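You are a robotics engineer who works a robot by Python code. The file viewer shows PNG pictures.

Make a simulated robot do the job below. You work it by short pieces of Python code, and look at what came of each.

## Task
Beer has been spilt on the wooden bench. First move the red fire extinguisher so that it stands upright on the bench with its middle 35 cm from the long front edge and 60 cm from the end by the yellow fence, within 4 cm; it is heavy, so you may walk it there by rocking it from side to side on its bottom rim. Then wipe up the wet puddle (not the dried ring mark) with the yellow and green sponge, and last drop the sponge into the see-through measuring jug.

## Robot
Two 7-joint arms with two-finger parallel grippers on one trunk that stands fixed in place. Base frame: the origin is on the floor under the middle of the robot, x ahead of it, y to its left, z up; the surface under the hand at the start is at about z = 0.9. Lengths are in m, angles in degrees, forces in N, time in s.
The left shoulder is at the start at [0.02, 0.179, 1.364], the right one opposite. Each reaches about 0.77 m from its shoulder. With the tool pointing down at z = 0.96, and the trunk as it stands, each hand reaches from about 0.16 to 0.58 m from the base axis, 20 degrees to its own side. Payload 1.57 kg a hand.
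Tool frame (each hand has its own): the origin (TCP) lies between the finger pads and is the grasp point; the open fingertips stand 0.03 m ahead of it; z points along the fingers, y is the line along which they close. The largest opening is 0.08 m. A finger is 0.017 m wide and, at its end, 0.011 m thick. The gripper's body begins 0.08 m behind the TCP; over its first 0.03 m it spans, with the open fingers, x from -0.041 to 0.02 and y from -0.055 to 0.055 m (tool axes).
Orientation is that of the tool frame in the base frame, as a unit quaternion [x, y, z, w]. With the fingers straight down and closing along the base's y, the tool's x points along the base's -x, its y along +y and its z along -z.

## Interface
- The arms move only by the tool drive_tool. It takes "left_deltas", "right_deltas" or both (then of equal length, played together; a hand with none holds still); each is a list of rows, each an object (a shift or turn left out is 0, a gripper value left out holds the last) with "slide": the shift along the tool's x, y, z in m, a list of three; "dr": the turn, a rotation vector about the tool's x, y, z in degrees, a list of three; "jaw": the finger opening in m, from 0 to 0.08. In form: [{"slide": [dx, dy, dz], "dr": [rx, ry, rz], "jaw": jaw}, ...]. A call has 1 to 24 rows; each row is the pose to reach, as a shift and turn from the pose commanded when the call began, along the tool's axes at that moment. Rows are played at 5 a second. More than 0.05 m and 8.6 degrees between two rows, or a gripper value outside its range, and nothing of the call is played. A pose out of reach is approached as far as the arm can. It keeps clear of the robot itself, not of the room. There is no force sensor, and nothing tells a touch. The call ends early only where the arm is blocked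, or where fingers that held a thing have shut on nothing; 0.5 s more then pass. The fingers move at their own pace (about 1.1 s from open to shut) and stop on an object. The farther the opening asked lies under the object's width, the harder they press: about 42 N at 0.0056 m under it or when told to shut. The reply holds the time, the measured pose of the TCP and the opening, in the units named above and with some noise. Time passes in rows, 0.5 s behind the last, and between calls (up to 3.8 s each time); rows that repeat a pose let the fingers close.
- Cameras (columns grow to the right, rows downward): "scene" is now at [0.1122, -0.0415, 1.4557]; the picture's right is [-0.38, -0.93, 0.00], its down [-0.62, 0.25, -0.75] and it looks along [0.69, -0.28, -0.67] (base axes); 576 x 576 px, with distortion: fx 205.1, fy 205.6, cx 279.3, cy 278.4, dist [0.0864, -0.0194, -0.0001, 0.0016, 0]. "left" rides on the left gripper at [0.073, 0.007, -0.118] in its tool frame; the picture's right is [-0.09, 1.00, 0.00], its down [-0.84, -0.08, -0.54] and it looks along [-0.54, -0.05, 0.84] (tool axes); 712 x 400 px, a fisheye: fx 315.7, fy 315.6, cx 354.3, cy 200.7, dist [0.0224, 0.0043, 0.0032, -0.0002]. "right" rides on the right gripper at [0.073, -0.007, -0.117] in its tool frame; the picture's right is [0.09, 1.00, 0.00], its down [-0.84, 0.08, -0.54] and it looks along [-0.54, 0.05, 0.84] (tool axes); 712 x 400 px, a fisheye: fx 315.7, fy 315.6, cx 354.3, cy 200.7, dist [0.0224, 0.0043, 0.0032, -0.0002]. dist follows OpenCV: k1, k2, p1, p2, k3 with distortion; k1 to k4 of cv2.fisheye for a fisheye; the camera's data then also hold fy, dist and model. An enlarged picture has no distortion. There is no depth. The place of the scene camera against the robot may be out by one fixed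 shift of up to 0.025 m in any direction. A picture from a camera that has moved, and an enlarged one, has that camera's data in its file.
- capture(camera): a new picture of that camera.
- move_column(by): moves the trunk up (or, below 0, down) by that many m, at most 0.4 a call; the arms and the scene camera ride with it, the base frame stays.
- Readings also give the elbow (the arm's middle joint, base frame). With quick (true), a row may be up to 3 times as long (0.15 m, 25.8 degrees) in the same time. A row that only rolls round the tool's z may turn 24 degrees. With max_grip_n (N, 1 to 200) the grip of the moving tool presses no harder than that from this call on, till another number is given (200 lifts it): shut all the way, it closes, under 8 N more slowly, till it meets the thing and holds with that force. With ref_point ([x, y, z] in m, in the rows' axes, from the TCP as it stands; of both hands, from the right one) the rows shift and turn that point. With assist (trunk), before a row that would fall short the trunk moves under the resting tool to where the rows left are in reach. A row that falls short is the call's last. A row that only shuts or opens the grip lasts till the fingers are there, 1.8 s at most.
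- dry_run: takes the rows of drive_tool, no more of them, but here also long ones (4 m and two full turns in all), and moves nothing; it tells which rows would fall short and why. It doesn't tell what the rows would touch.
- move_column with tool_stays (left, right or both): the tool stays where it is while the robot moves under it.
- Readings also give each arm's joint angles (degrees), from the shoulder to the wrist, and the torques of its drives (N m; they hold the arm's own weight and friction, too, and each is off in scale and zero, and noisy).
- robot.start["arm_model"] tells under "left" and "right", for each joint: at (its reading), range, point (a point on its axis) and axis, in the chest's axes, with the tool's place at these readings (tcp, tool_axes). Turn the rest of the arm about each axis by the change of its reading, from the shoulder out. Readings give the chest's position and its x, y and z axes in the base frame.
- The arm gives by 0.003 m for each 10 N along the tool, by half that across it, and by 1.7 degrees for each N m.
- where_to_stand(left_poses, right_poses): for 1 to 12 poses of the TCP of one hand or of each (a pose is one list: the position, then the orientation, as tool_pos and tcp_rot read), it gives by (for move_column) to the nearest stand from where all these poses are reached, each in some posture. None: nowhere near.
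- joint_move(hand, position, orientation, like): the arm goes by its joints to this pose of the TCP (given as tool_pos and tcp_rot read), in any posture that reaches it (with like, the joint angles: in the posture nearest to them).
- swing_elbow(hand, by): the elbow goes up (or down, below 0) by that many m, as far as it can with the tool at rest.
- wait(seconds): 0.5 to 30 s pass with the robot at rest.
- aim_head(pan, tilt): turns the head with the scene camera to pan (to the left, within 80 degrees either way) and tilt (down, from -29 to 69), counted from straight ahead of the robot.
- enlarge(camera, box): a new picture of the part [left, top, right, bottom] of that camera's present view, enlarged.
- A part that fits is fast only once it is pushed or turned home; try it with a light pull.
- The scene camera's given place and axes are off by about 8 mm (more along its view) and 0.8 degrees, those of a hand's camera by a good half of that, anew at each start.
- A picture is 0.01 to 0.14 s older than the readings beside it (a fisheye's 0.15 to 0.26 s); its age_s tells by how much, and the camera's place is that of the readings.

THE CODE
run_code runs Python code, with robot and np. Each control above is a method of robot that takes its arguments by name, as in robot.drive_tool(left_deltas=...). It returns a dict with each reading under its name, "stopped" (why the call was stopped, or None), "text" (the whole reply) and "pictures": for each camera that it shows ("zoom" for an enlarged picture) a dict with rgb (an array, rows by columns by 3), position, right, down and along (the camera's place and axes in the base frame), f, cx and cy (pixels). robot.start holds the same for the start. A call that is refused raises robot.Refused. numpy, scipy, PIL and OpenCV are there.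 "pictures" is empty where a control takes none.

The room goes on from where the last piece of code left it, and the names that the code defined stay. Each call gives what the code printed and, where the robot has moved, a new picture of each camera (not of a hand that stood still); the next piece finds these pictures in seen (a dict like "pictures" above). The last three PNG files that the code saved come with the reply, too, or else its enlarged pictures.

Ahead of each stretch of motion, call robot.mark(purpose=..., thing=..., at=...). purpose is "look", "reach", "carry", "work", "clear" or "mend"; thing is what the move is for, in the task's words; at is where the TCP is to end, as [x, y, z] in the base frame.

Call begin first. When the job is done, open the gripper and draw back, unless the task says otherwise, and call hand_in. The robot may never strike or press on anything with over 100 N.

Request:
begin()

```text
The code runs in /workdir/runs/start0.
t: 0.0
left_tool_pos: [0.4668, 0.0881, 1.312]
left_tcp_rot: [0.0, 1.0, 0.0, 0.0]
left_gripper_width: 0.0802
left_joint angles: [102.8, 23.5, -78.4, 73.4, -83.1, 109.2, -127.7]
left_joint torques: [13.05, -0.46, 5.3, -0.62, 0.13, -0.03, -0.01]
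left_elbow: [0.289, 0.2699, 1.4309]
right_tool_pos: [0.3585, -0.2936, 1.3654]
right_tcp_rot: [0.001, 1.0, 0.0, 0.0]
right_gripper_width: 0.0801
right_joint angles: [-16.0, 133.7, 26.9, 96.9, 131.9, -89.3, 23.4]
right_joint torques: [7.16, 5.68, 4.77, -1.35, 0.08, 0.02, -0.01]
right_elbow: [0.1013, -0.3793, 1.562]
trunk travel left (down, up): [-0.417, 0.153]
chest position: [-0.0002, 0.0006, 1.3637]
chest axes: [[1.0, 0.0, 0.0], [0.0, 1.0, 0.0], [0.0, 0.0, 1.0]]
head pan, tilt: [-22.1, 41.7]
at 0 s; pictures: scene, right, left
```

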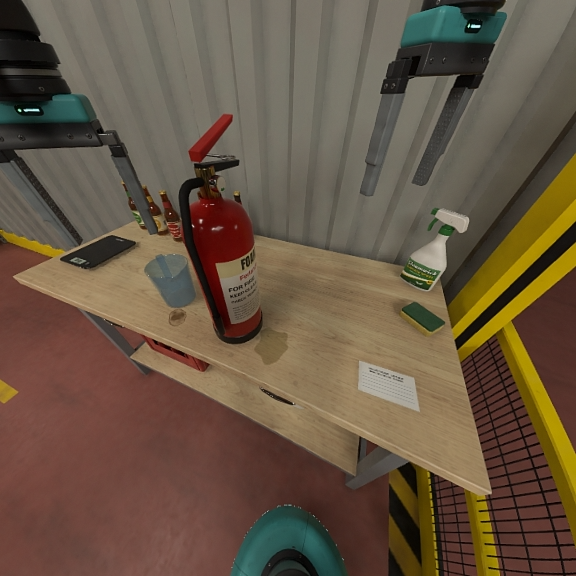

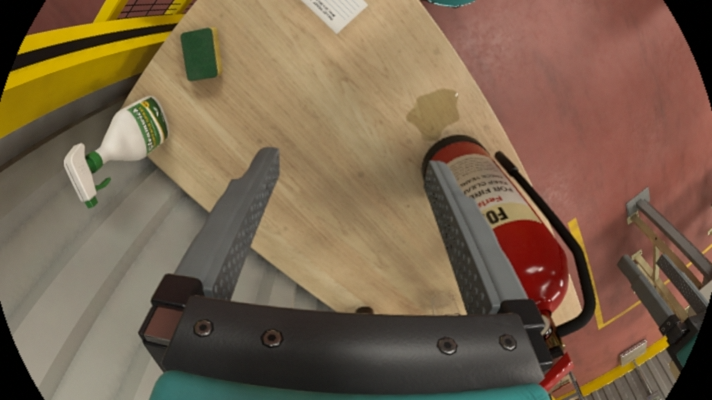

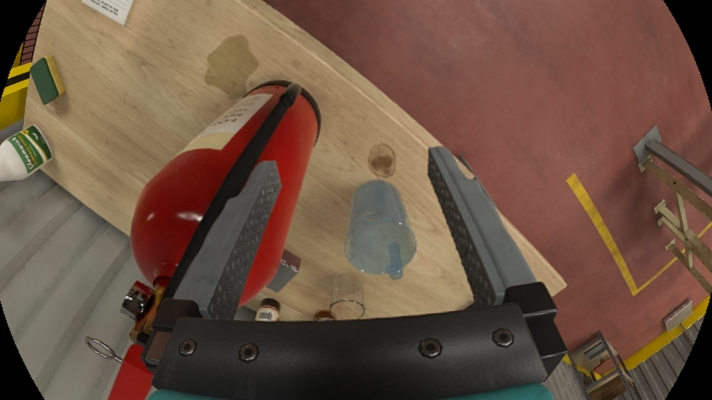

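```python
import json
s=robot.start
print(s.keys())
for k,p in s['pictures'].items():
    print(k,{kk:(vv if kk!='rgb' else vv.shape) for kk,vv in p.items()})
print(json.dumps(s['arm_model'],default=lambda o:np.array(o).tolist()))
r=robot.enlarge(camera='scene',box=[140,100,300,260])
print(r['text'])
print({kk:(vv if kk!='rgb' else vv.shape) for kk,vv in r['pictures']['zoom'].items()})
z1=r['pictures']['zoom']
z2=robot.enlarge(camera='scene',box=[140,230,300,390])['pictures']['zoom']
z3=robot.enlarge(camera='scene',box=[340,190,500,350])['pictures']['zoom']
import os;print(os.getcwd(),os.listdir('.'))
```

```text
dict_keys(['stopped', 'text', 't', 'left_tool_pos', 'left_tcp_rot', 'left_gripper_width', 'left_joint angles', 'left_joint torques', 'left_elbow', 'right_tool_pos', 'right_tcp_rot', 'right_gripper_width', 'right_joint angles', 'right_joint torques', 'right_elbow', 'trunk travel left (down, up)', 'chest position', 'chest axes', 'head pan, tilt', 'pictures', 'arm_model'])
scene {'position': array([ 0.1122, -0.0415,  1.4557]), 'right': array([-0.3758, -0.9267,  0.    ]), 'down': array([-0.6164,  0.25  , -0.7467]), 'along': array([ 0.692 , -0.2806, -0.6652]), 'f': 205.1, 'cx': 279.3, 'cy': 278.4, 'fy': 205.6, 'dist': array([ 0.0864, -0.0194, -0.0001,  0.0016,  0.    ]), 'model': 'radial', 'age_s': 0.034, 'rgb': (576, 576, 3)}
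right {'position': array([ 0.2844, -0.2997,  1.4835]), 'right': array([-9.210e-02,  9.958e-01, -7.000e-04]), 'down': array([0.8375, 0.0778, 0.5408]), 'along': array([ 0.5387,  0.0492, -0.8411]), 'f': 315.7, 'cx': 354.3, 'cy': 200.7, 'fy': 315.6, 'dist': array([ 0.0224,  0.0043,  0.0032, -0.0002]), 'model': 'fisheye', 'age_s': 0.22, 'rgb': (400, 712, 3)}
left {'position': array([0.3936, 0.0934, 1.4302]), 'right': array([ 0.0914,  0.9958, -0.    ]), 'down': array([ 0.8369, -0.0768,  0.542 ]), 'along': array([ 0.5397, -0.0495, -0.8403]), 'f': 315.7, 'cx': 354.3, 'cy': 200.7, 'fy': 315.6, 'dist': array([ 0.0224,  0.0043,  0.0032, -0.0002]), 'model': 'fisheye', 'age_s': 0.167, 'rgb': (400, 712, 3)}
{"left": {"at": [102.78, 23.52, -78.39, 73.4, -83.07, 109.22, -127.72], "range": [[-66.0, 170.0], [-23.0, 147.0], [-147.0, 147.0], [2.0, 144.0], [-164.0, 164.0], [-115.0, 115.0], [-172.0, 172.0]], "point": [[0.02, 0.1132, 0.0], [0.02, 0.1792, 0.0], [0.0981, 0.2141, 0.0177], [0.2899, 0.27, 0.0671], [0.3612, 0.2239, 0.0986], [0.4668, 0.0874, 0.1587], [0.4668, 0.0874, 0.1037]], "axis": [[0.0, -1.0, 0.0], [-0.2213, 0.0, 0.9752], [-0.8942, -0.3991, -0.2029], [0.2951, -0.1846, -0.9375], [-0.5781, 0.7467, -0.329], [0.7908, 0.6121, -0.0003], [0.0003, 0.0, 1.0]], "slides": [false, false, false, false, false, false, false], "tcp": [0.4668, 0.0874, -0.0513], "tool_axes": [[-1.0, -0.0003, 0.0003], [-0.0003, 1.0, 0.0], [-0.0003, 0.0, -1.0]]}, "right": {"at": [-16.01, 133.74, 26.88, 96.85, 131.89, -89.31, 23.4], "range": [[-66.0, 170.0], [-23.0, 147.0], [-147.0, 147.0], [2.0, 144.0], [-164.0, 164.0], [-115.0, 115.0], [-172.0, 172.0]], "point": [[0.02, -0.1132, 0.0], [0.02, -0.1792, 0.0], [0.0367, -0.2423, 0.0581], [0.1023, -0.3808, 0.1954], [0.1899, -0.3659, 0.2133], [0.3576, -0.2934, 0.2112], [0.3577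, -0.2934, 0.1562]], "axis": [[0.0, -1.0, 0.0], [-0.9612, 0.0, 0.2758], [0.1907, -0.7225, 0.6645], [-0.2569, 0.6166, 0.7441], [0.9179, 0.3966, -0.0117], [0.3966, -0.918, 0.0003], [0.0004, -0.0002, -1.0]], "slides": [false, false, false, false, false, false, false], "tcp": [0.3577, -0.2934, 0.0012], "tool_axes": [[-1.0, 0.0005, -0.0004], [0.0005, 1.0, -0.0002], [0.0004, -0.0002, -1.0]]}}
3.70 times; it has an f, cx and cy of its own
{'position': array([ 0.1122, -0.0415,  1.4557]), 'right': array([-0.3758, -0.9267,  0.    ]), 'down': array([-0.6164,  0.25  , -0.7467]), 'along': array([ 0.692 , -0.2806, -0.6652]), 'f': 758.6, 'cx': 499.6, 'cy': 634.0, 'age_s': 0.034, 'rgb': (576, 576, 3)}
/workdir/runs/start0 ['now.json', '.link', '.new', '.mark', '.shown', 'printed.txt', 'pics']
at 0 s; pictures: 002_zoom.png, 003_zoom.png, 004_zoom.png
```

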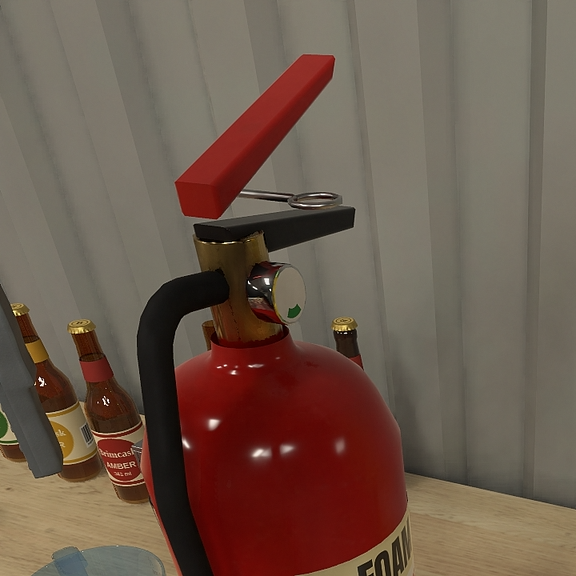

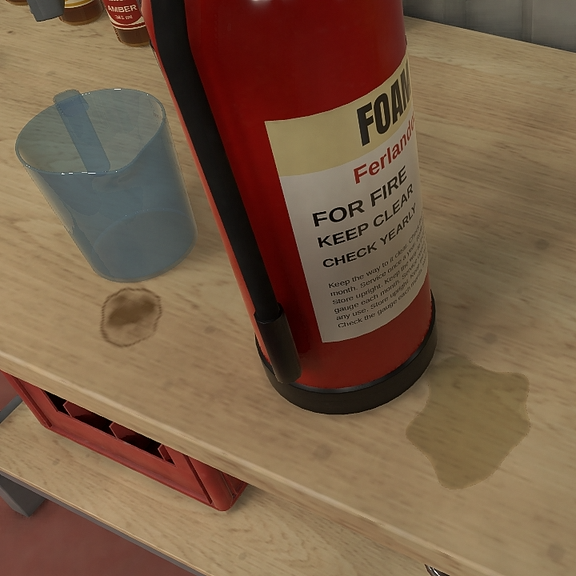

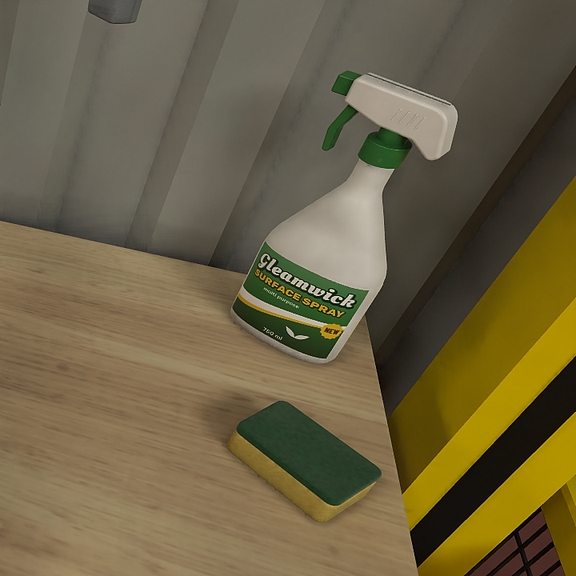

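```python
import cv2
from PIL import Image
from scipy.spatial.transform import Rotation as R
np.set_printoptions(precision=4,suppress=True)
def ray(p,uv):
    K=np.array([[p['f'],0,p['cx']],[0,p.get('fy',p['f']),p['cy']],[0,0,1.]])
    pt=np.array([[uv]],float)
    if p.get('model')=='fisheye':
        n=cv2.fisheye.undistortPoints(pt,K,np.array(p['dist'],float))[0,0]
    elif p.get('model')=='radial':
        n=cv2.undistortPointsIter(pt,K,np.array(p['dist'],float),None,None,(3,100,1e-9))[0,0] if hasattr(cv2,'undistortPointsIter') else cv2.undistortPoints(pt,K,np.array(p['dist'],float))[0,0]
    else:
        n=np.array([(uv[0]-p['cx'])/p['f'],(uv[1]-p['cy'])/p['f']])
    d=n[0]*np.array(p['right'])+n[1]*np.array(p['down'])+np.array(p['along'])
    return np.array(p['position'],float),d/np.linalg.norm(d)
def onz(p,uv,z):
    o,d=ray(p,uv);return o+d*(z-o[2])/d[2]
def proj(p,X):
    X=np.atleast_2d(np.array(X,float))-p['position']
    C=np.stack([X@p['right'],X@p['down'],X@p['along']],1)
    K=np.array([[p['f'],0,p['cx']],[0,p.get('fy',p['f']),p['cy']],[0,0,1.]])
    if p.get('model')=='fisheye':
        return cv2.fisheye.projectPoints(C[:,None,:],np.zeros(3),np.zeros(3),K,np.array(p['dist'],float))[0][:,0]
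    D=np.array(p['dist'],float) if p.get('model')=='radial' else np.zeros(5)
    return cv2.projectPoints(C,np.zeros(3),np.zeros(3),K,D)[0][:,0]
def tri(*obs):
    A=np.zeros((3,3));b=np.zeros(3);rs=[ray(p,uv) for p,uv in obs]
    for o,d in rs:
        M=np.eye(3)-np.outer(d,d);A+=M;b+=M@o
    X=np.linalg.solve(A,b)
    return X,[round(float(np.linalg.norm(np.cross(X-o,d))),4) for o,d in rs]
S0,L0,R0=[s['pictures'][k] for k in ('scene','left','right')]
def save(img,name,sc=1):
    im=Image.fromarray(np.ascontiguousarray(img))
    if sc!=1: im=im.resize((int(im.width*sc),int(im.height*sc)),Image.BICUBIC)
    im.save(name)
save(S0['rgb'],'a.png',2);save(L0['rgb'],'b.png',2);save(R0['rgb'],'c.png',2)
```

```text
at 0 s; pictures: a.png, b.png, c.png
```

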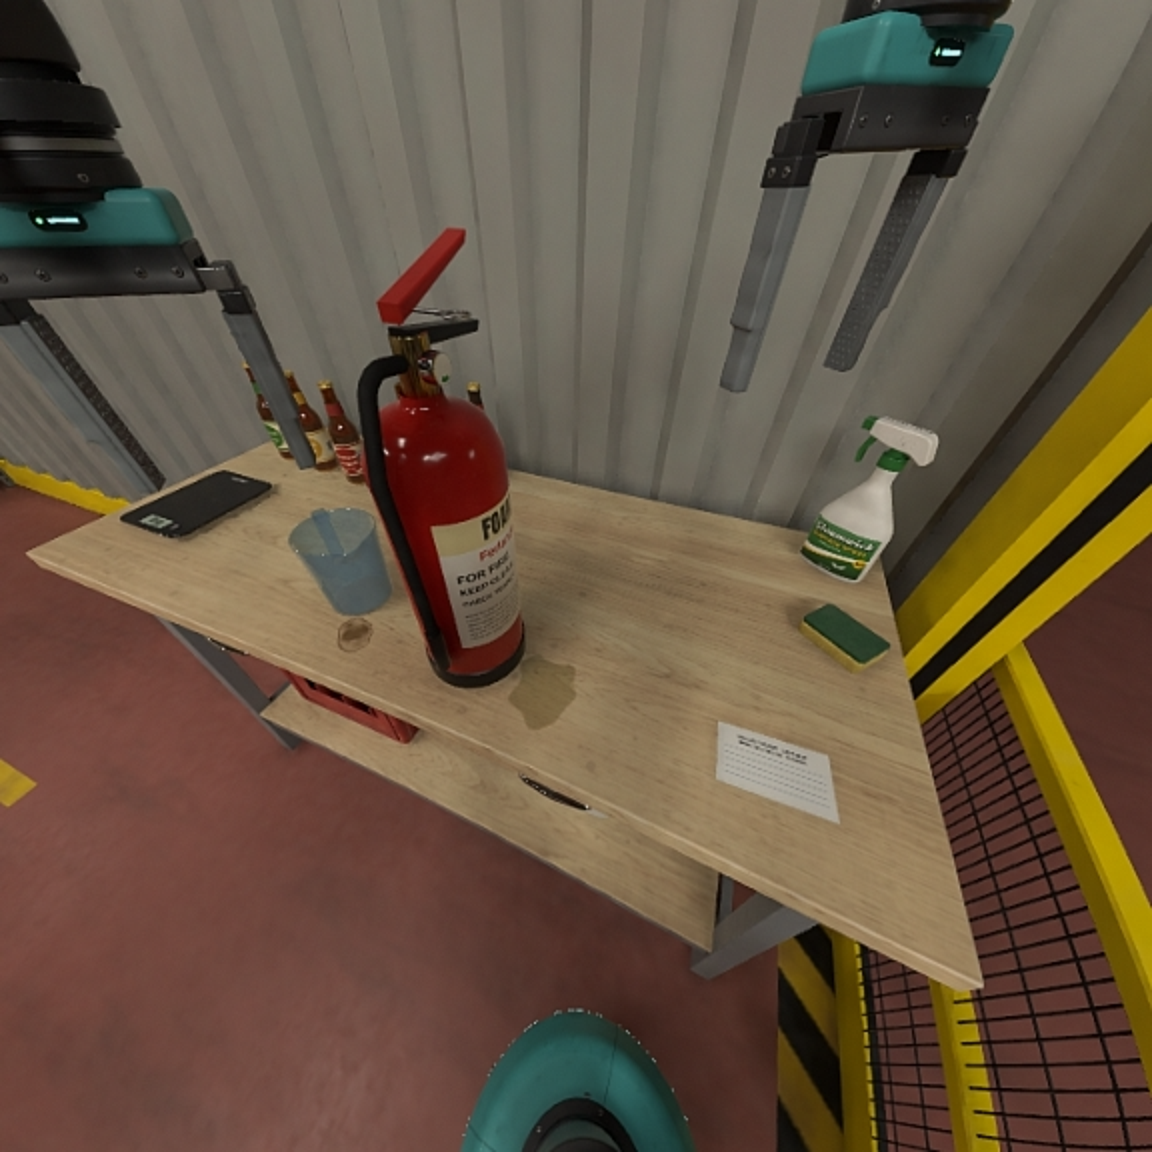

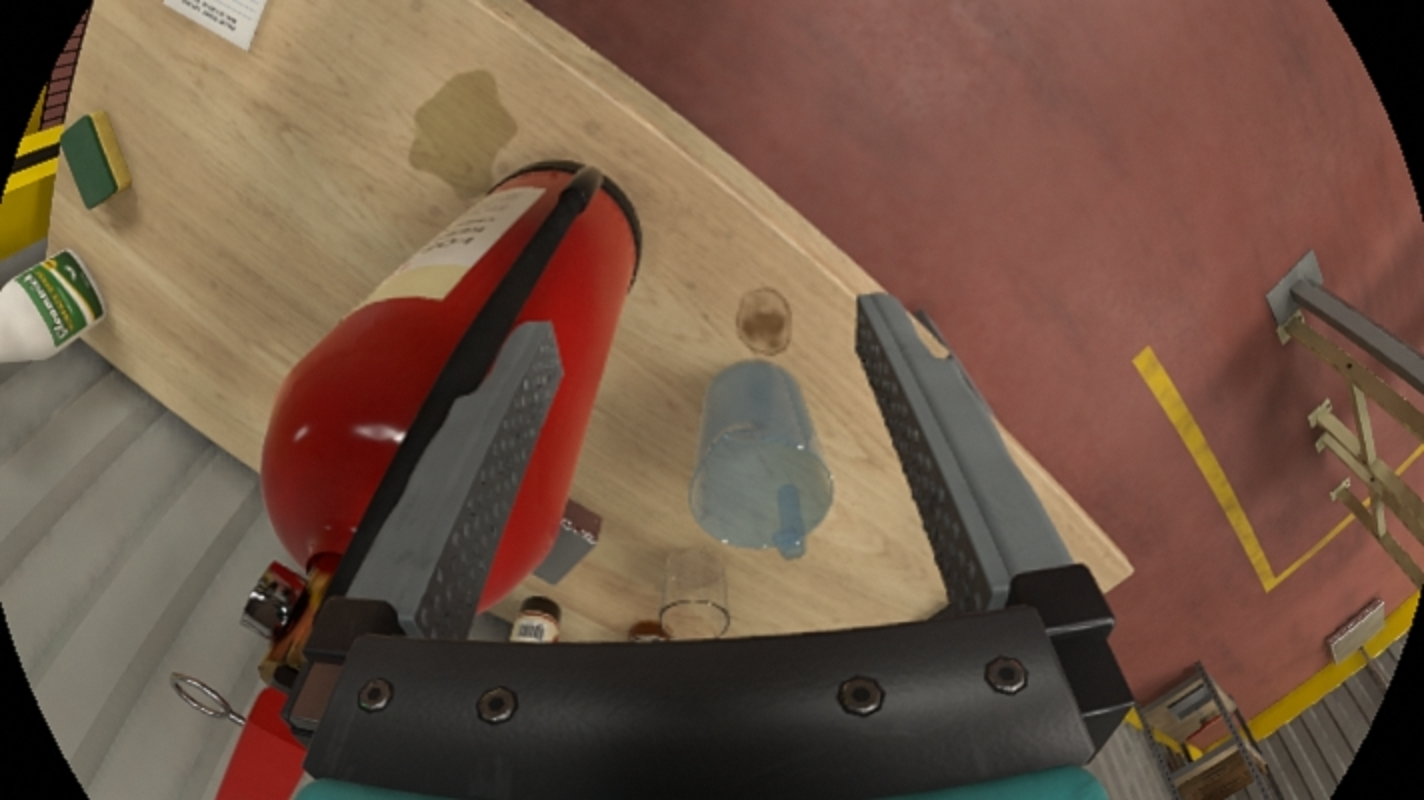

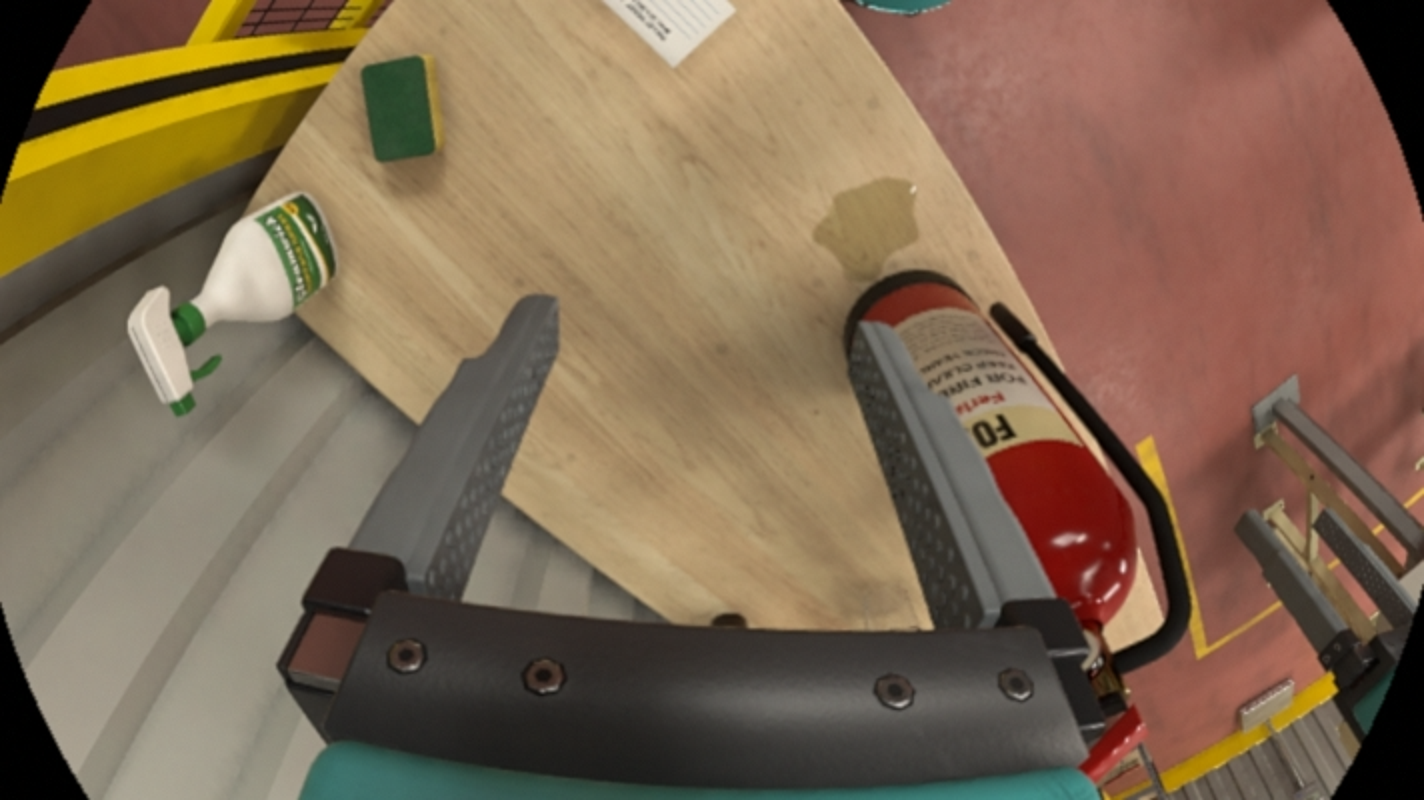

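```python
h=lambda u,v:((u+.5)/2-.5,(v+.5)/2-.5)
pts={'paper':((718,722),(248,50),(673,67)),
'pud_tip':((535,729),(487,70),(912,181)),
'pud_r':((574,667),(410,155),(814,235)),
'sp_a':((802,619),(90,209),(378,162)),
'ring':((354,634),(764,321),None),
'cornerFL':((27,552),(1134,572),None),
}
for k,(a,b,c) in pts.items():
    obs=[(p,h(*uv)) for p,uv in zip((S0,L0,R0),(a,b,c)) if uv]
    print(k,tri(*obs))
    if c: print('   LR',tri(*obs[1:]),'SL',tri(*obs[:2]),'SR',tri(obs[0],obs[2]))
for z in (0.88,0.9):
  print(z)
  for k,uv in {'FL':(27,552),'FR':(982,983),'r1':(920,720),'r2':(888,585),'b1':(800,530),'b2':(520,471),'f1':(530,764)}.items(): print(k,onz(S0,h(*uv),z))
```

```text
paper (array([ 0.3062, -0.3403,  0.8882]), [0.0195, 0.0077, 0.0127])
   LR (array([ 0.3128, -0.3295,  0.8924]), [0.0005, 0.0005]) SL (array([ 0.3066, -0.3756,  0.8432]), [0.0064, 0.0064]) SR (array([ 0.2995, -0.3354,  0.9157]), [0.0144, 0.0144])
pud_tip (array([ 0.3896, -0.1009,  0.8861]), [0.0152, 0.0066, 0.0096])
   LR (array([ 0.3931, -0.0933,  0.8912]), [0.0002, 0.0002]) SL (array([ 0.3956, -0.1133,  0.8498]), [0.0058, 0.0058]) SR (array([ 0.3803, -0.1062,  0.9101]), [0.0105, 0.0105])
pud_r (array([ 0.4531, -0.1887,  0.8939]), [0.0151, 0.0079, 0.0096])
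   LR (array([ 0.4561, -0.1807,  0.8948]), [0.0036, 0.0036]) SL (array([ 0.4593, -0.2032,  0.865 ]), [0.0083, 0.0083]) SR (array([ 0.4436, -0.1918,  0.9176]), [0.0103, 0.0103])
sp_a (array([ 0.4022, -0.6181,  0.8965]), [0.0128, 0.0098, 0.006])
   LR (array([ 0.4033, -0.6081,  0.9163]), [0.0009, 0.0009]) SL (array([ 0.3982, -0.6134,  0.8996]), [0.0109, 0.0109]) SR (array([ 0.4154, -0.6448,  0.8526]), [0.0028, 0.0028])
ring (array([0.6628, 0.1198, 0.8758]), [0.003, 0.003])
cornerFL (array([1.1245, 0.6927, 0.8795]), [0.0034, 0.0034])
0.88
FL [1.1219 0.6873 0.88  ]
FR [ 0.0099 -0.4253  0.88  ]
r1 [ 0.2042 -0.6239  0.88  ]
r2 [ 0.4066 -0.8273  0.88  ]
b1 [ 0.5949 -0.8118  0.88  ]
b2 [ 1.0807 -0.3183  0.88  ]
f1 [ 0.3431 -0.0931  0.88  ]
0.9
FL [1.0868 0.662  0.9   ]
FR [ 0.0135 -0.412   0.9   ]
r1 [ 0.201  -0.6037  0.9   ]
r2 [ 0.3964 -0.8     0.9   ]
b1 [ 0.5781 -0.785   0.9   ]
b2 [ 1.047  -0.3087  0.9   ]
f1 [ 0.3351 -0.0913  0.9   ]
at 0 s; pictures: none, as the robot has not moved
```

```python
def zoom(cam,box): return robot.enlarge(camera=cam,box=[int(b) for b in box])['pictures']['zoom']
ZS=[zoom('scene',b) for b in ([10,180,190,360],[130,210,310,390],[240,220,420,400],[330,220,510,400],[330,340,510,520])]
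ZR=[zoom('right',b) for b in ([100,0,340,220],[260,0,500,200],[230,130,470,330])]
ZL=[zoom('left',b) for b in ([10,0,210,200],[140,0,380,200],[280,100,520,330],[480,200,620,340])]
for z in ZR+ZL: print({kk:(vv if kk!='rgb' else vv.shape) for kk,vv in z.items()})
save(ZR[0]['rgb'],'a.png');save(ZR[1]['rgb'],'b.png');save(ZL[2]['rgb'],'c.png')
```

```text
{'position': array([ 0.2844, -0.2997,  1.4835]), 'right': array([-0.0921,  0.9958, -0.0007]), 'down': array([0.8375, 0.0778, 0.5408]), 'along': array([ 0.5387,  0.0492, -0.8411]), 'f': 609.4, 'cx': 739.6, 'cy': 624.4, 'age_s': 0.22, 'rgb': (712, 712, 3)}
{'position': array([ 0.2844, -0.2997,  1.4835]), 'right': array([-0.0921,  0.9958, -0.0007]), 'down': array([0.8375, 0.0778, 0.5408]), 'along': array([ 0.5387,  0.0492, -0.8411]), 'f': 767.6, 'cx': 271.5, 'cy': 660.1, 'age_s': 0.22, 'rgb': (712, 712, 3)}
{'position': array([ 0.2844, -0.2997,  1.4835]), 'right': array([-0.0921,  0.9958, -0.0007]), 'down': array([0.8375, 0.0778, 0.5408]), 'along': array([ 0.5387,  0.0492, -0.8411]), 'f': 844.5, 'cx': 370.0, 'cy': 264.6, 'age_s': 0.22, 'rgb': (712, 712, 3)}
{'position': array([0.3936, 0.0934, 1.4302]), 'right': array([ 0.0914,  0.9958, -0.    ]), 'down': array([ 0.8369, -0.0768,  0.542 ]), 'along': array([ 0.5397, -0.0495, -0.8403]), 'f': 332.3, 'cx': 712.6, 'cy': 712.6, 'age_s': 0.167, 'rgb': (712, 712, 3)}
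{'position': array([0.3936, 0.0934, 1.4302]), 'right': array([ 0.0914,  0.9958, -0.    ]), 'down': array([ 0.8369, -0.0768,  0.542 ]), 'along': array([ 0.5397, -0.0495, -0.8403]), 'f': 691.1, 'cx': 647.3, 'cy': 660.0, 'age_s': 0.167, 'rgb': (712, 712, 3)}
{'position': array([0.3936, 0.0934, 1.4302]), 'right': array([ 0.0914,  0.9958, -0.    ]), 'down': array([ 0.8369, -0.0768,  0.542 ]), 'along': array([ 0.5397, -0.0495, -0.8403]), 'f': 824.9, 'cx': 208.4, 'cy': 308.7, 'age_s': 0.167, 'rgb': (712, 712, 3)}
{'position': array([0.3936, 0.0934, 1.4302]), 'right': array([ 0.0914,  0.9958, -0.    ]), 'down': array([ 0.8369, -0.0768,  0.542 ]), 'along': array([ 0.5397, -0.0495, -0.8403]), 'f': 933.6, 'cx': -391.4, 'cy': 67.9, 'age_s': 0.167, 'rgb': (712, 712, 3)}
at 0 s; pictures: a.png, b.png, c.png
```

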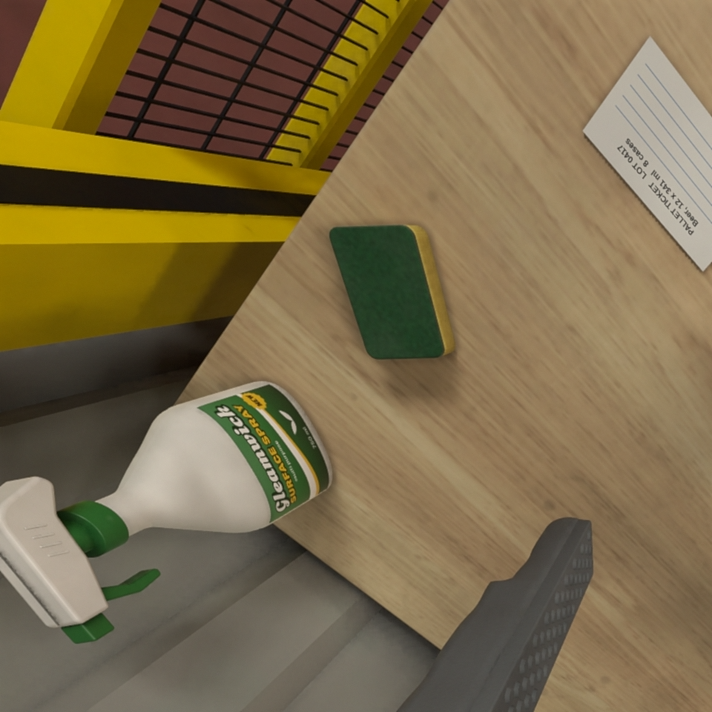

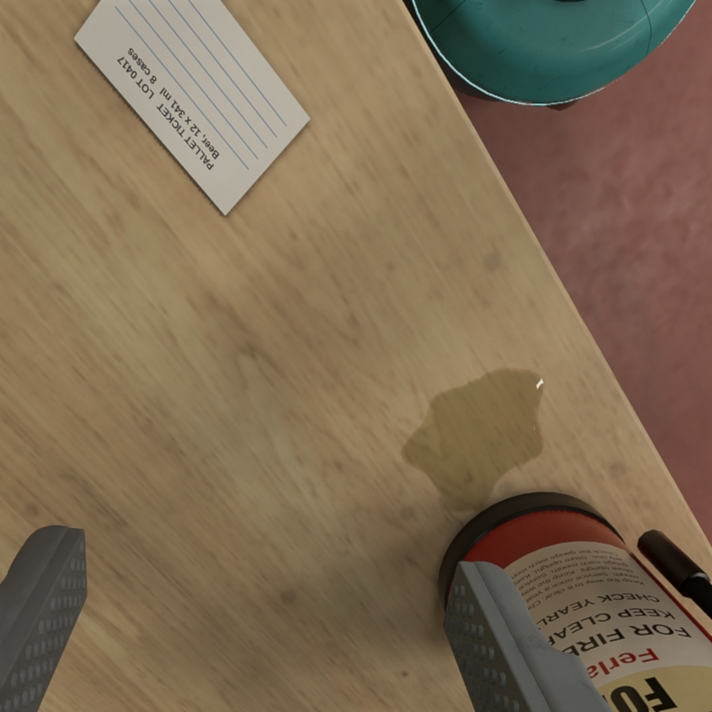

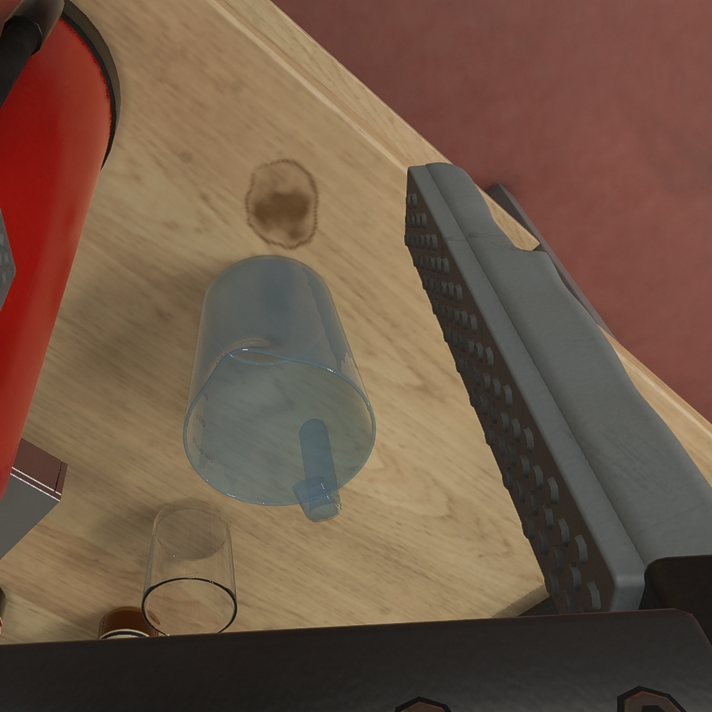

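```python
X0,X1,Y0,Y1,res=-0.1,1.3,-0.95,0.8,0.001
def grid(z,x0=X0,x1=X1,y0=Y0,y1=Y1,res=res):
    xs=np.arange(x1,x0,-res);ys=np.arange(y1,y0,-res)
    XX,YY=np.meshgrid(xs,ys,indexing='ij')
    return np.stack([XX,YY,np.full_like(XX,z)],-1)
def warp(p,G):
    D=G-p['position'];c=D@p['along']
    u=(D@p['right'])/c*p['f']+p['cx'];v=(D@p['down'])/c*p['f']+p['cy']
    H,W=p['rgb'].shape[:2]
    m=(c>0)&(u>1)&(v>1)&(u<W-2)&(v<H-2)
    return cv2.remap(p['rgb'],u.astype('f4'),v.astype('f4'),cv2.INTER_LINEAR),m
def ortho(ps,G):
    out=np.zeros(G.shape,'u1')
    for p in sorted(ps,key=lambda p:p['f']):
        im,m=warp(p,G);out[m]=im[m]
    return out
G=grid(0.892)
OS,OR_,OL=ortho(ZS,G),ortho(ZR,G),ortho(ZL,G)
save(OS,'a.png',.6);save(OR_,'b.png',.6);save(OL,'c.png',.6)
```

```text
at 0 s; pictures: a.png, b.png, c.png
```

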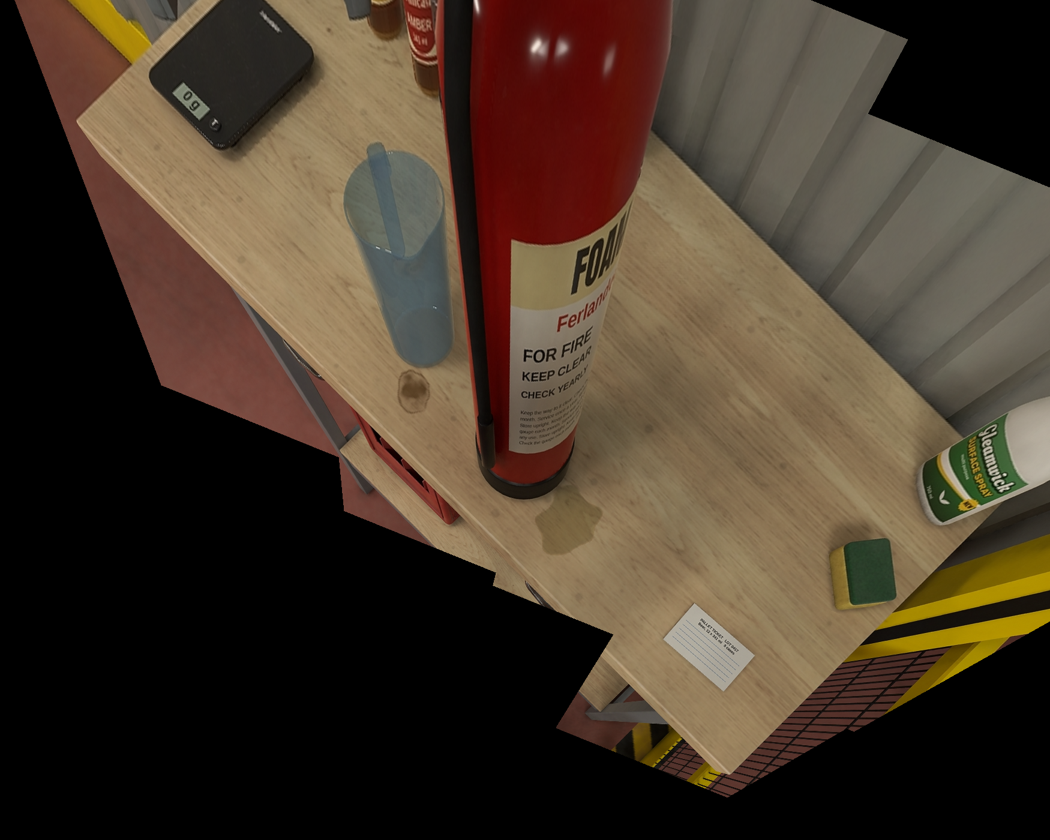

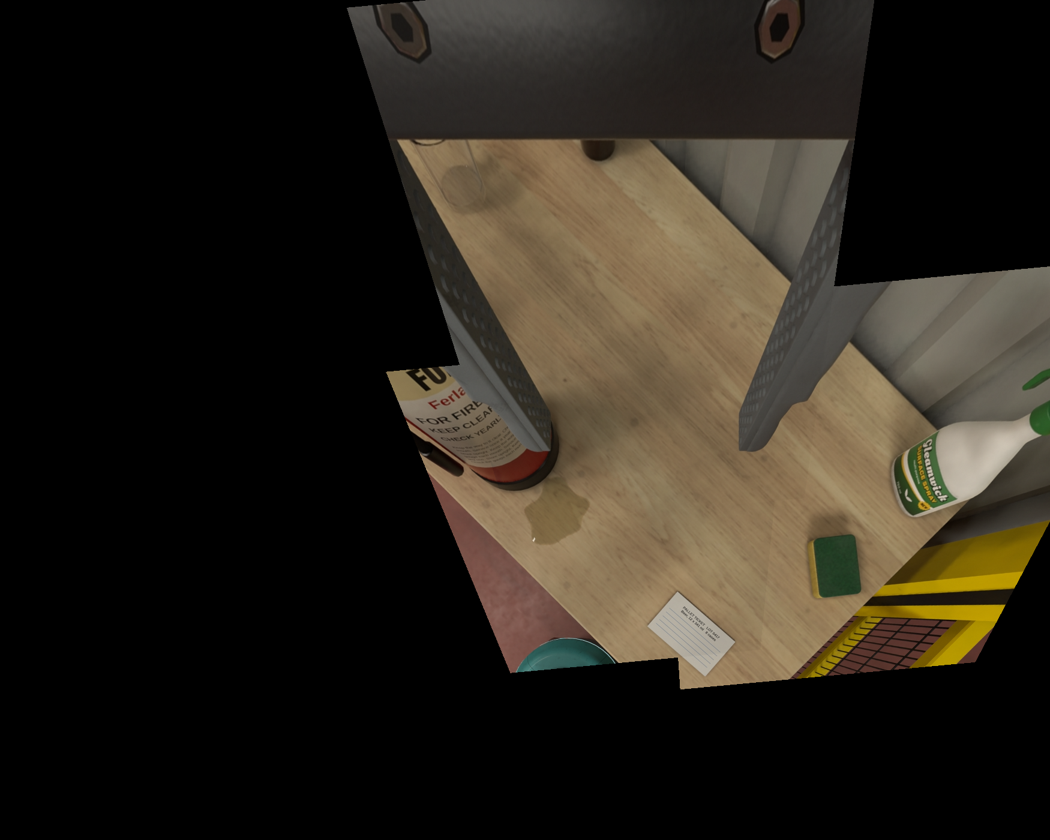

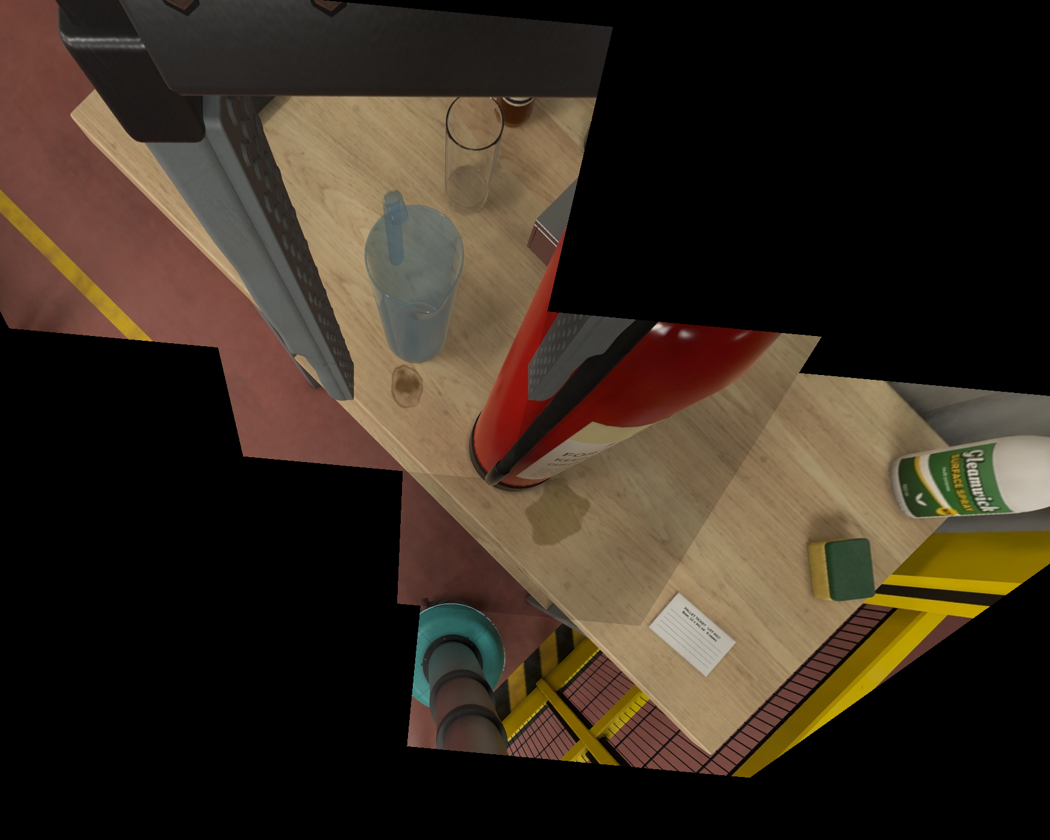

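```python
from scipy.optimize import least_squares
def hp(im):
    g=cv2.cvtColor(im,cv2.COLOR_RGB2GRAY).astype('f4')
    return cv2.GaussianBlur(g,(0,0),1.2)-cv2.GaussianBlur(g,(0,0),8)
def woodmask(im):
    f=im.astype('f4')+1
    return ((f[...,0]/f[...,1]>1.05)&(f[...,0]/f[...,1]<1.45)&(f[...,1]/f[...,2]>1.2)&(f[...,0]>60))
def match(A,B,G,w=35,sr=60,step=35,th=.6):
    a,b=hp(A),hp(B);ma=woodmask(A);out=[]
    for i in range(w+sr,a.shape[0]-w-sr,step):
        for j in range(w+sr,a.shape[1]-w-sr,step):
            if ma[i-w:i+w,j-w:j+w].mean()<.97: continue
            r=cv2.matchTemplate(b[i-w-sr:i+w+sr,j-w-sr:j+w+sr],a[i-w:i+w,j-w:j+w],cv2.TM_CCOEFF_NORMED)
            _,mx,_,loc=cv2.minMaxLoc(r)
            if mx>th and mx<.9999: out.append((G[i,j],G[i+loc[1]-sr,j+loc[0]-sr],mx))
    return out
mRS=match(OR_,OS,G);mLS=match(OL,OS,G);mRL=match(OR_,OL,G,sr=20)
print(len(mRS),len(mLS),len(mRL))
d=np.array([m[1]-m[0] for m in mRL]);print(np.median(d,0),d.std(0))
P=np.array([m[0] for m in mRS+mLS]);Q=np.array([m[1] for m in mRS+mLS])
o=S0['position'];Dq=Q-o;Dq/=np.linalg.norm(Dq,axis=1)[:,None]
def resid(x):
    d=R.from_rotvec(x[3:]).apply(Dq);oo=o+x[:3]
    X=oo+d*((0.892-oo[2])/d[:,2])[:,None]
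    return (X-P)[:,:2].ravel()
f=least_squares(resid,np.zeros(6),loss='cauchy',f_scale=.002)
print(f.x[:3],np.degrees(f.x[3:]),np.median(abs(f.fun)))
# fingertip check
for hand in ('left','right'):
    T=np.array(s[hand+'_tool_pos'])
    for sg in (1,-1):
        X=T+[0,sg*0.0455,-0.03]
        pc=dict(S0);Rr=R.from_rotvec(f.x[3:]);pc['position']=o+f.x[:3]
        for k in ('right','down','along'): pc[k]=Rr.apply(S0[k])
        print(hand,sg,proj(S0,X)*2,proj(pc,X)*2)
```

```text
181 133 119
[-0.001  0.     0.   ] [0.0025 0.0024 0.    ]
[ 0.0197  0.0116 -0.0224] [ 0.2766 -0.6157  0.1998] 0.0005215344502683406
left 1 [[147.0723 493.7153]] [[145.2075 482.6668]]
left -1 [[293.9083 471.4481]] [[302.1858 459.6226]]
right 1 [[692.9936 402.1636]] [[736.2553 378.4051]]
right -1 [[792.5095 382.4662]] [[843.3239 357.5495]]
at 0 s; pictures: none, as the robot has not moved
```

```python
VS=zoom('scene',[165,110,265,210]);VR=zoom('right',[510,290,610,399]);VL=zoom('left',[75,260,215,399])
for z in (VS,VR,VL): print(z['f'],z['cx'],z['cy'])
```

```text
1214.7 658.1 959.7
1062.4 -583.5 -313.9
753.8 1070.2 -100.5
at 0 s; pictures: 017_zoom.png, 018_zoom.png, 019_zoom.png
```

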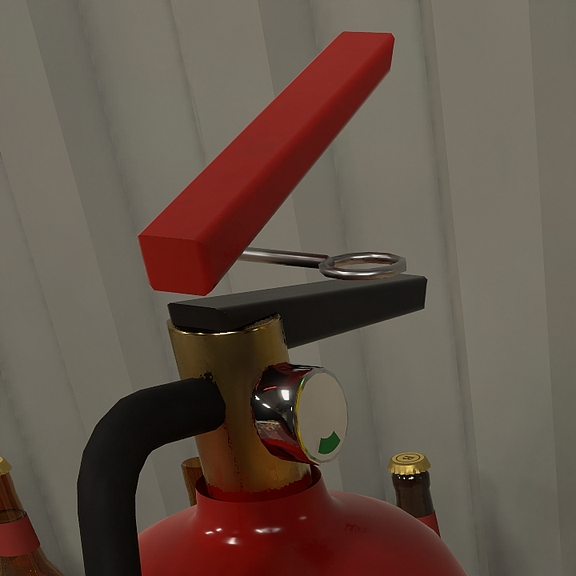

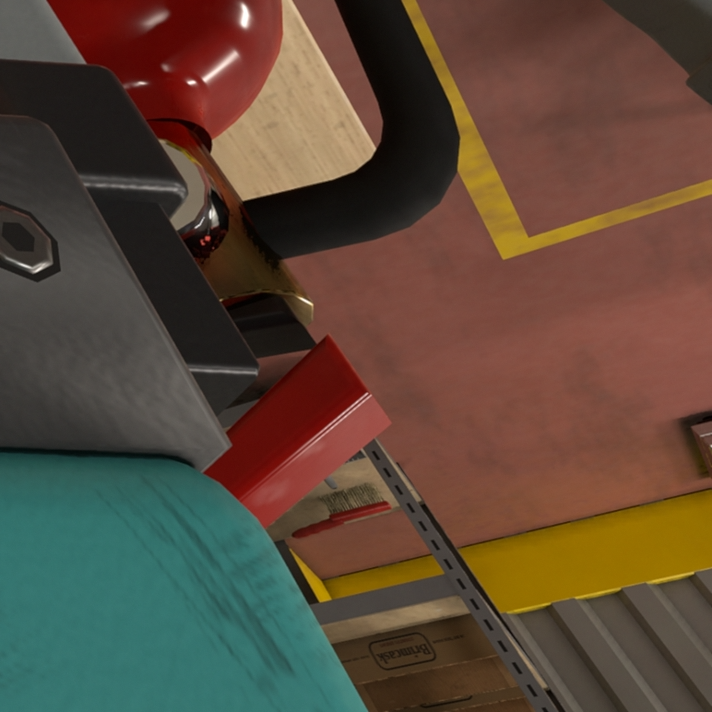

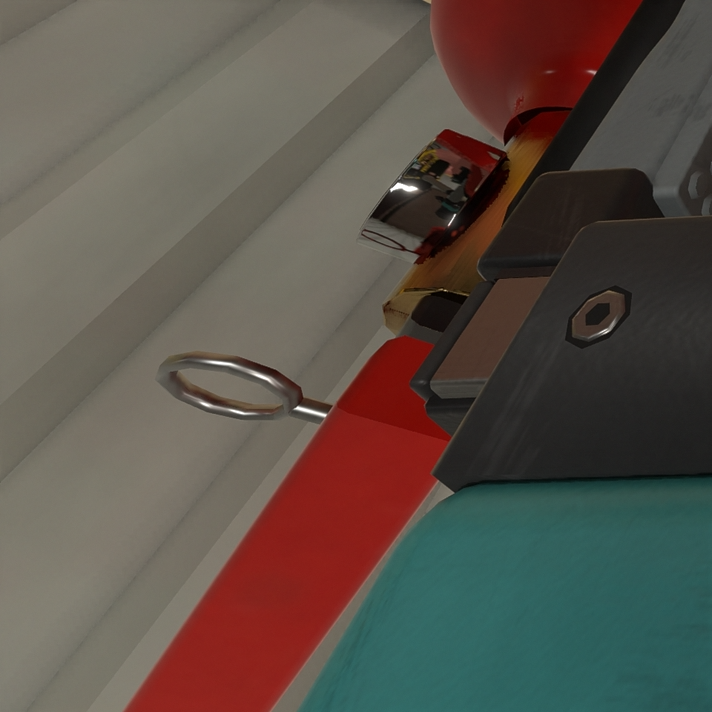

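```python
FR=zoom('scene',[345,110,445,210]);FL=zoom('scene',[60,160,170,270]);BS=zoom('scene',[195,270,295,370])
```

```text
at 0 s; pictures: 020_zoom.png, 021_zoom.png, 022_zoom.png
```

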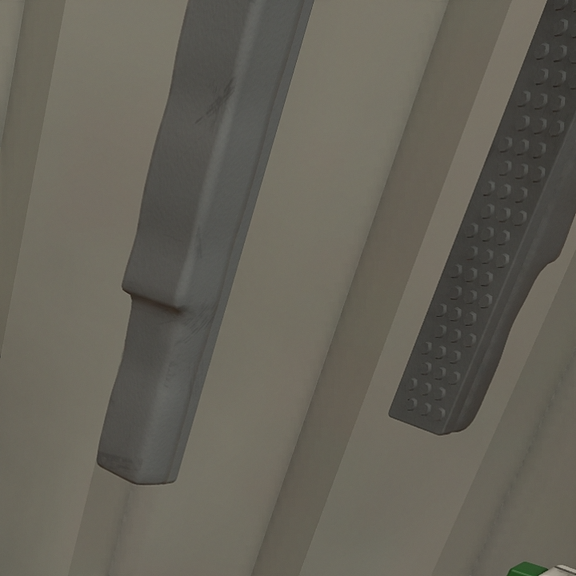

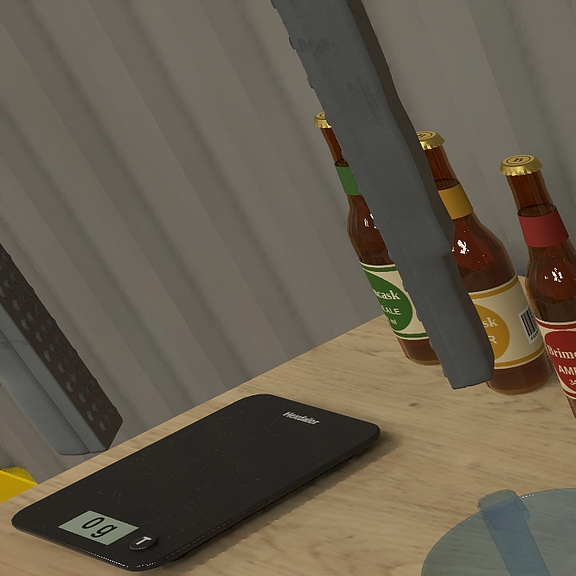

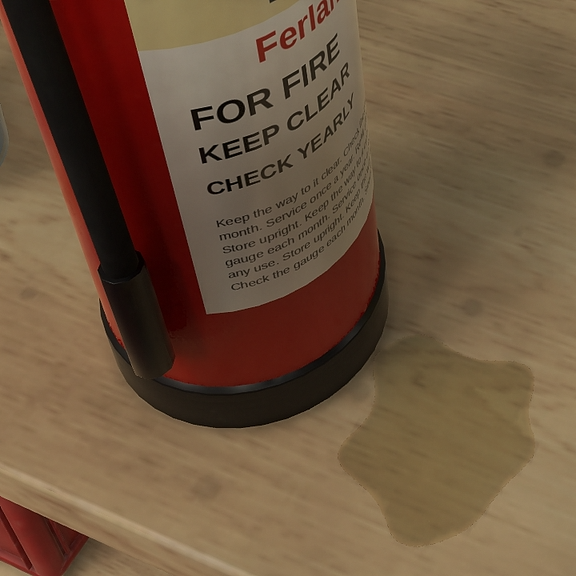

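```python
def pose(r,hand): return np.array(r[hand+'_tool_pos'],float),R.from_quat(r[hand+'_tcp_rot'])
def corr(p,x):
    # x: shift and turn in the camera's own axes
    M=np.stack([p['right'],p['down'],p['along']],1)
    q=dict(p);q['position']=p['position']+M@x[:3]
    M2=M@R.from_rotvec(x[3:6]).as_matrix()
    q['right'],q['down'],q['along']=M2.T
    return q
def camdirs(p,X):
    M=np.stack([p['right'],p['down'],p['along']],1);D=(X-p['position'])@M
    return D/np.linalg.norm(D,axis=1)[:,None]
def hit(p,D,z):
    M=np.stack([p['right'],p['down'],p['along']],1);d=D@M.T;o=p['position']
    return o+d*((z-o[2])/d[:,2])[:,None]
base={'S':S0,'L':L0,'R':R0}
pairs=[(a,b,camdirs(base[a],np.array([m[0] for m in ms])),camdirs(base[b],np.array([m[1] for m in ms]))) for a,b,ms in (('R','S',mRS),('L','S',mLS),('R','L',mRL))]
TL,RL=pose(s,'left');TR,RR=pose(s,'right')
tips=[('S',FR,'R',(0,-.04),(415,424)),('S',FR,'R',(1,.04),(176,482)),('S',FL,'L',(0,.04),(114,436)),('S',FL,'L',(1,-.04),(453,390)),
('L',ZL[2],'L',(1,.04),(409,167)),('L',ZL[2],'L',(-1,.04),(405,240)),('R',ZR[1],'R',(1,-.04),(84,529)),('R',ZR[1],'R',(-1,-.04),(87,590)),('R',ZR[1],'R',(1,.04),(458,562)),('R',ZR[1],'R',(-1,.04),(444,625))]
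free=[[('S',VS,(139,235)),('R',VR,(391,423))],[('S',VS,(204,243)),('R',VR,(369,394)),('L',VL,(335,405))],[('S',VS,(210,295)),('R',VR,(329,335)),('L',VL,(392,335))],[('S',VS,(363,265)),('L',VL,(229,385))]]
def unpack(x): return {'S':x[0:6],'L':x[6:12],'R':x[12:18]},x[18],x[19],x[20]
def resid(x,verbose=False):
    C,z,tz,tw=unpack(x);out=[]
    for a,b,Da,Db in pairs:
        e=(hit(corr(base[a],C[a]),Da,z)-hit(corr(base[b],C[b]),Db,z))[:,:2].ravel()/.002
        out.append(np.sign(e)*np.sqrt(np.log1p(e*e)+1e-12))
        if verbose: print(a,b,np.median(abs(e))*.002)
    for c,p,hd,(sx,y),uv in tips:
        T,Q_=(TL,RL) if hd=='L' else (TR,RR)
        X=T+Q_.apply([sx*tw,y,tz]);o,d=ray(corr(p,C[c]),uv);e=np.cross(X-o,d);out.append(e/.001)
        if verbose: print('tip',c,hd,np.linalg.norm(e).round(4))
    for fr in free:
        ob=[(corr(p,C[c]),uv) for c,p,uv in fr];X,er=tri(*ob)
        for p,uv in ob:
            o,d=ray(p,uv);out.append(np.cross(X-o,d)/.001)
        if verbose: print(X,er)
    out+= [C['S'][:3]/.02,C['S'][3:]/np.radians(.6),C['L'][:3]/.003,C['L'][3:]/np.radians(.35),C['R'][:3]/.003,C['R'][3:]/np.radians(.35),[(tz-.03)/.001,(tw-.008)/.001]]
    return np.concatenate(out)
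M=np.stack([S0['right'],S0['down'],S0['along']],1)
x0=np.zeros(21);x0[:3]=M.T@f.x[:3];x0[3:6]=M.T@f.x[3:];x0[18:]=[.892,.03,.008]
g=least_squares(resid,x0,x_scale=.01)
CC,ZT,tz,tw=unpack(g.x);resid(g.x,True)
for k in CC: print(k,CC[k][:3],np.degrees(CC[k][3:]))
print(M@CC['S'][:3],ZT,tz,tw, np.sqrt(np.diag(np.linalg.inv(g.jac.T@g.jac)))[18])
```

```text
R S 0.0003273591545454452
L S 0.00042089478010626236
R L 0.0002940128574613621
tip S R 0.0003
tip S R 0.001
tip S L 0.0002
tip S L 0.0018
tip L L 0.0004
tip L L 0.0004
tip R R 0.0004
tip R R 0.0007
tip R R 0.0004
tip R R 0.0008
[ 0.547  -0.0385  1.3669] [0.0001, 0.0001]
[ 0.5327 -0.0538  1.3668] [0.0008, 0.0007, 0.0004]
[ 0.5331 -0.0528  1.3538] [0.0004, 0.0003, 0.0001]
[ 0.55   -0.0999  1.3539] [0.0001, 0.0001]
S [-0.0182  0.0034  0.0206] [ 0.2336 -0.43   -0.0112]
L [ 0.0021 -0.0002 -0.0032] [ 0.218  -0.1966 -0.3096]
R [-0.0009  0.0008 -0.0038] [ 0.1793  0.2087 -0.1806]
[ 0.019   0.0119 -0.0162] 0.8984810290809505 0.030650926580735302 0.007721695400005665 0.0018288875321620813
at 0 s; pictures: none, as the robot has not moved
```

```python
cS=lambda p:corr(p,CC['S']);cL=lambda p:corr(p,CC['L']);cR=lambda p:corr(p,CC['R'])
ZT=0.8985
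bp=np.array([onz(cS(BS),uv,ZT) for uv in [(120,370),(140,398),(175,418),(215,427),(255,426),(300,414),(335,394),(365,362),(382,332)]])
fc=least_squares(lambda c:np.linalg.norm(bp[:,:2]-c[:2],axis=1)-c[2],[.55,-.05,.07]);print(fc.x,fc.fun)
G=grid(ZT)
OS,OR_,OL=ortho([cS(p) for p in ZS],G),ortho([cR(p) for p in ZR],G),ortho([cL(p) for p in ZL],G)
def px(X): return (int(round((Y1-X[1])/res)),int(round((X1-X[0])/res)))
ims=[]
for im in (OS,OR_,OL):
    im=im.copy();cv2.circle(im,px(fc.x),int(round(fc.x[2]/res)),(0,255,0),1)
    u,v=px(fc.x);ims.append(im[v-120:v+200,u-110:u+150])
save(np.hstack(ims),'a.png',2)
save(ZS[4]['rgb'],'b.png',1.5);save(ZS[0]['rgb'],'c.png',1.5)
```

```text
[ 0.552  -0.056   0.0754] [-0.0001  0.0004 -0.0002 -0.0004 -0.0002  0.0004  0.0005 -0.0004 -0.    ]
at 0 s; pictures: a.png, b.png, c.png
```

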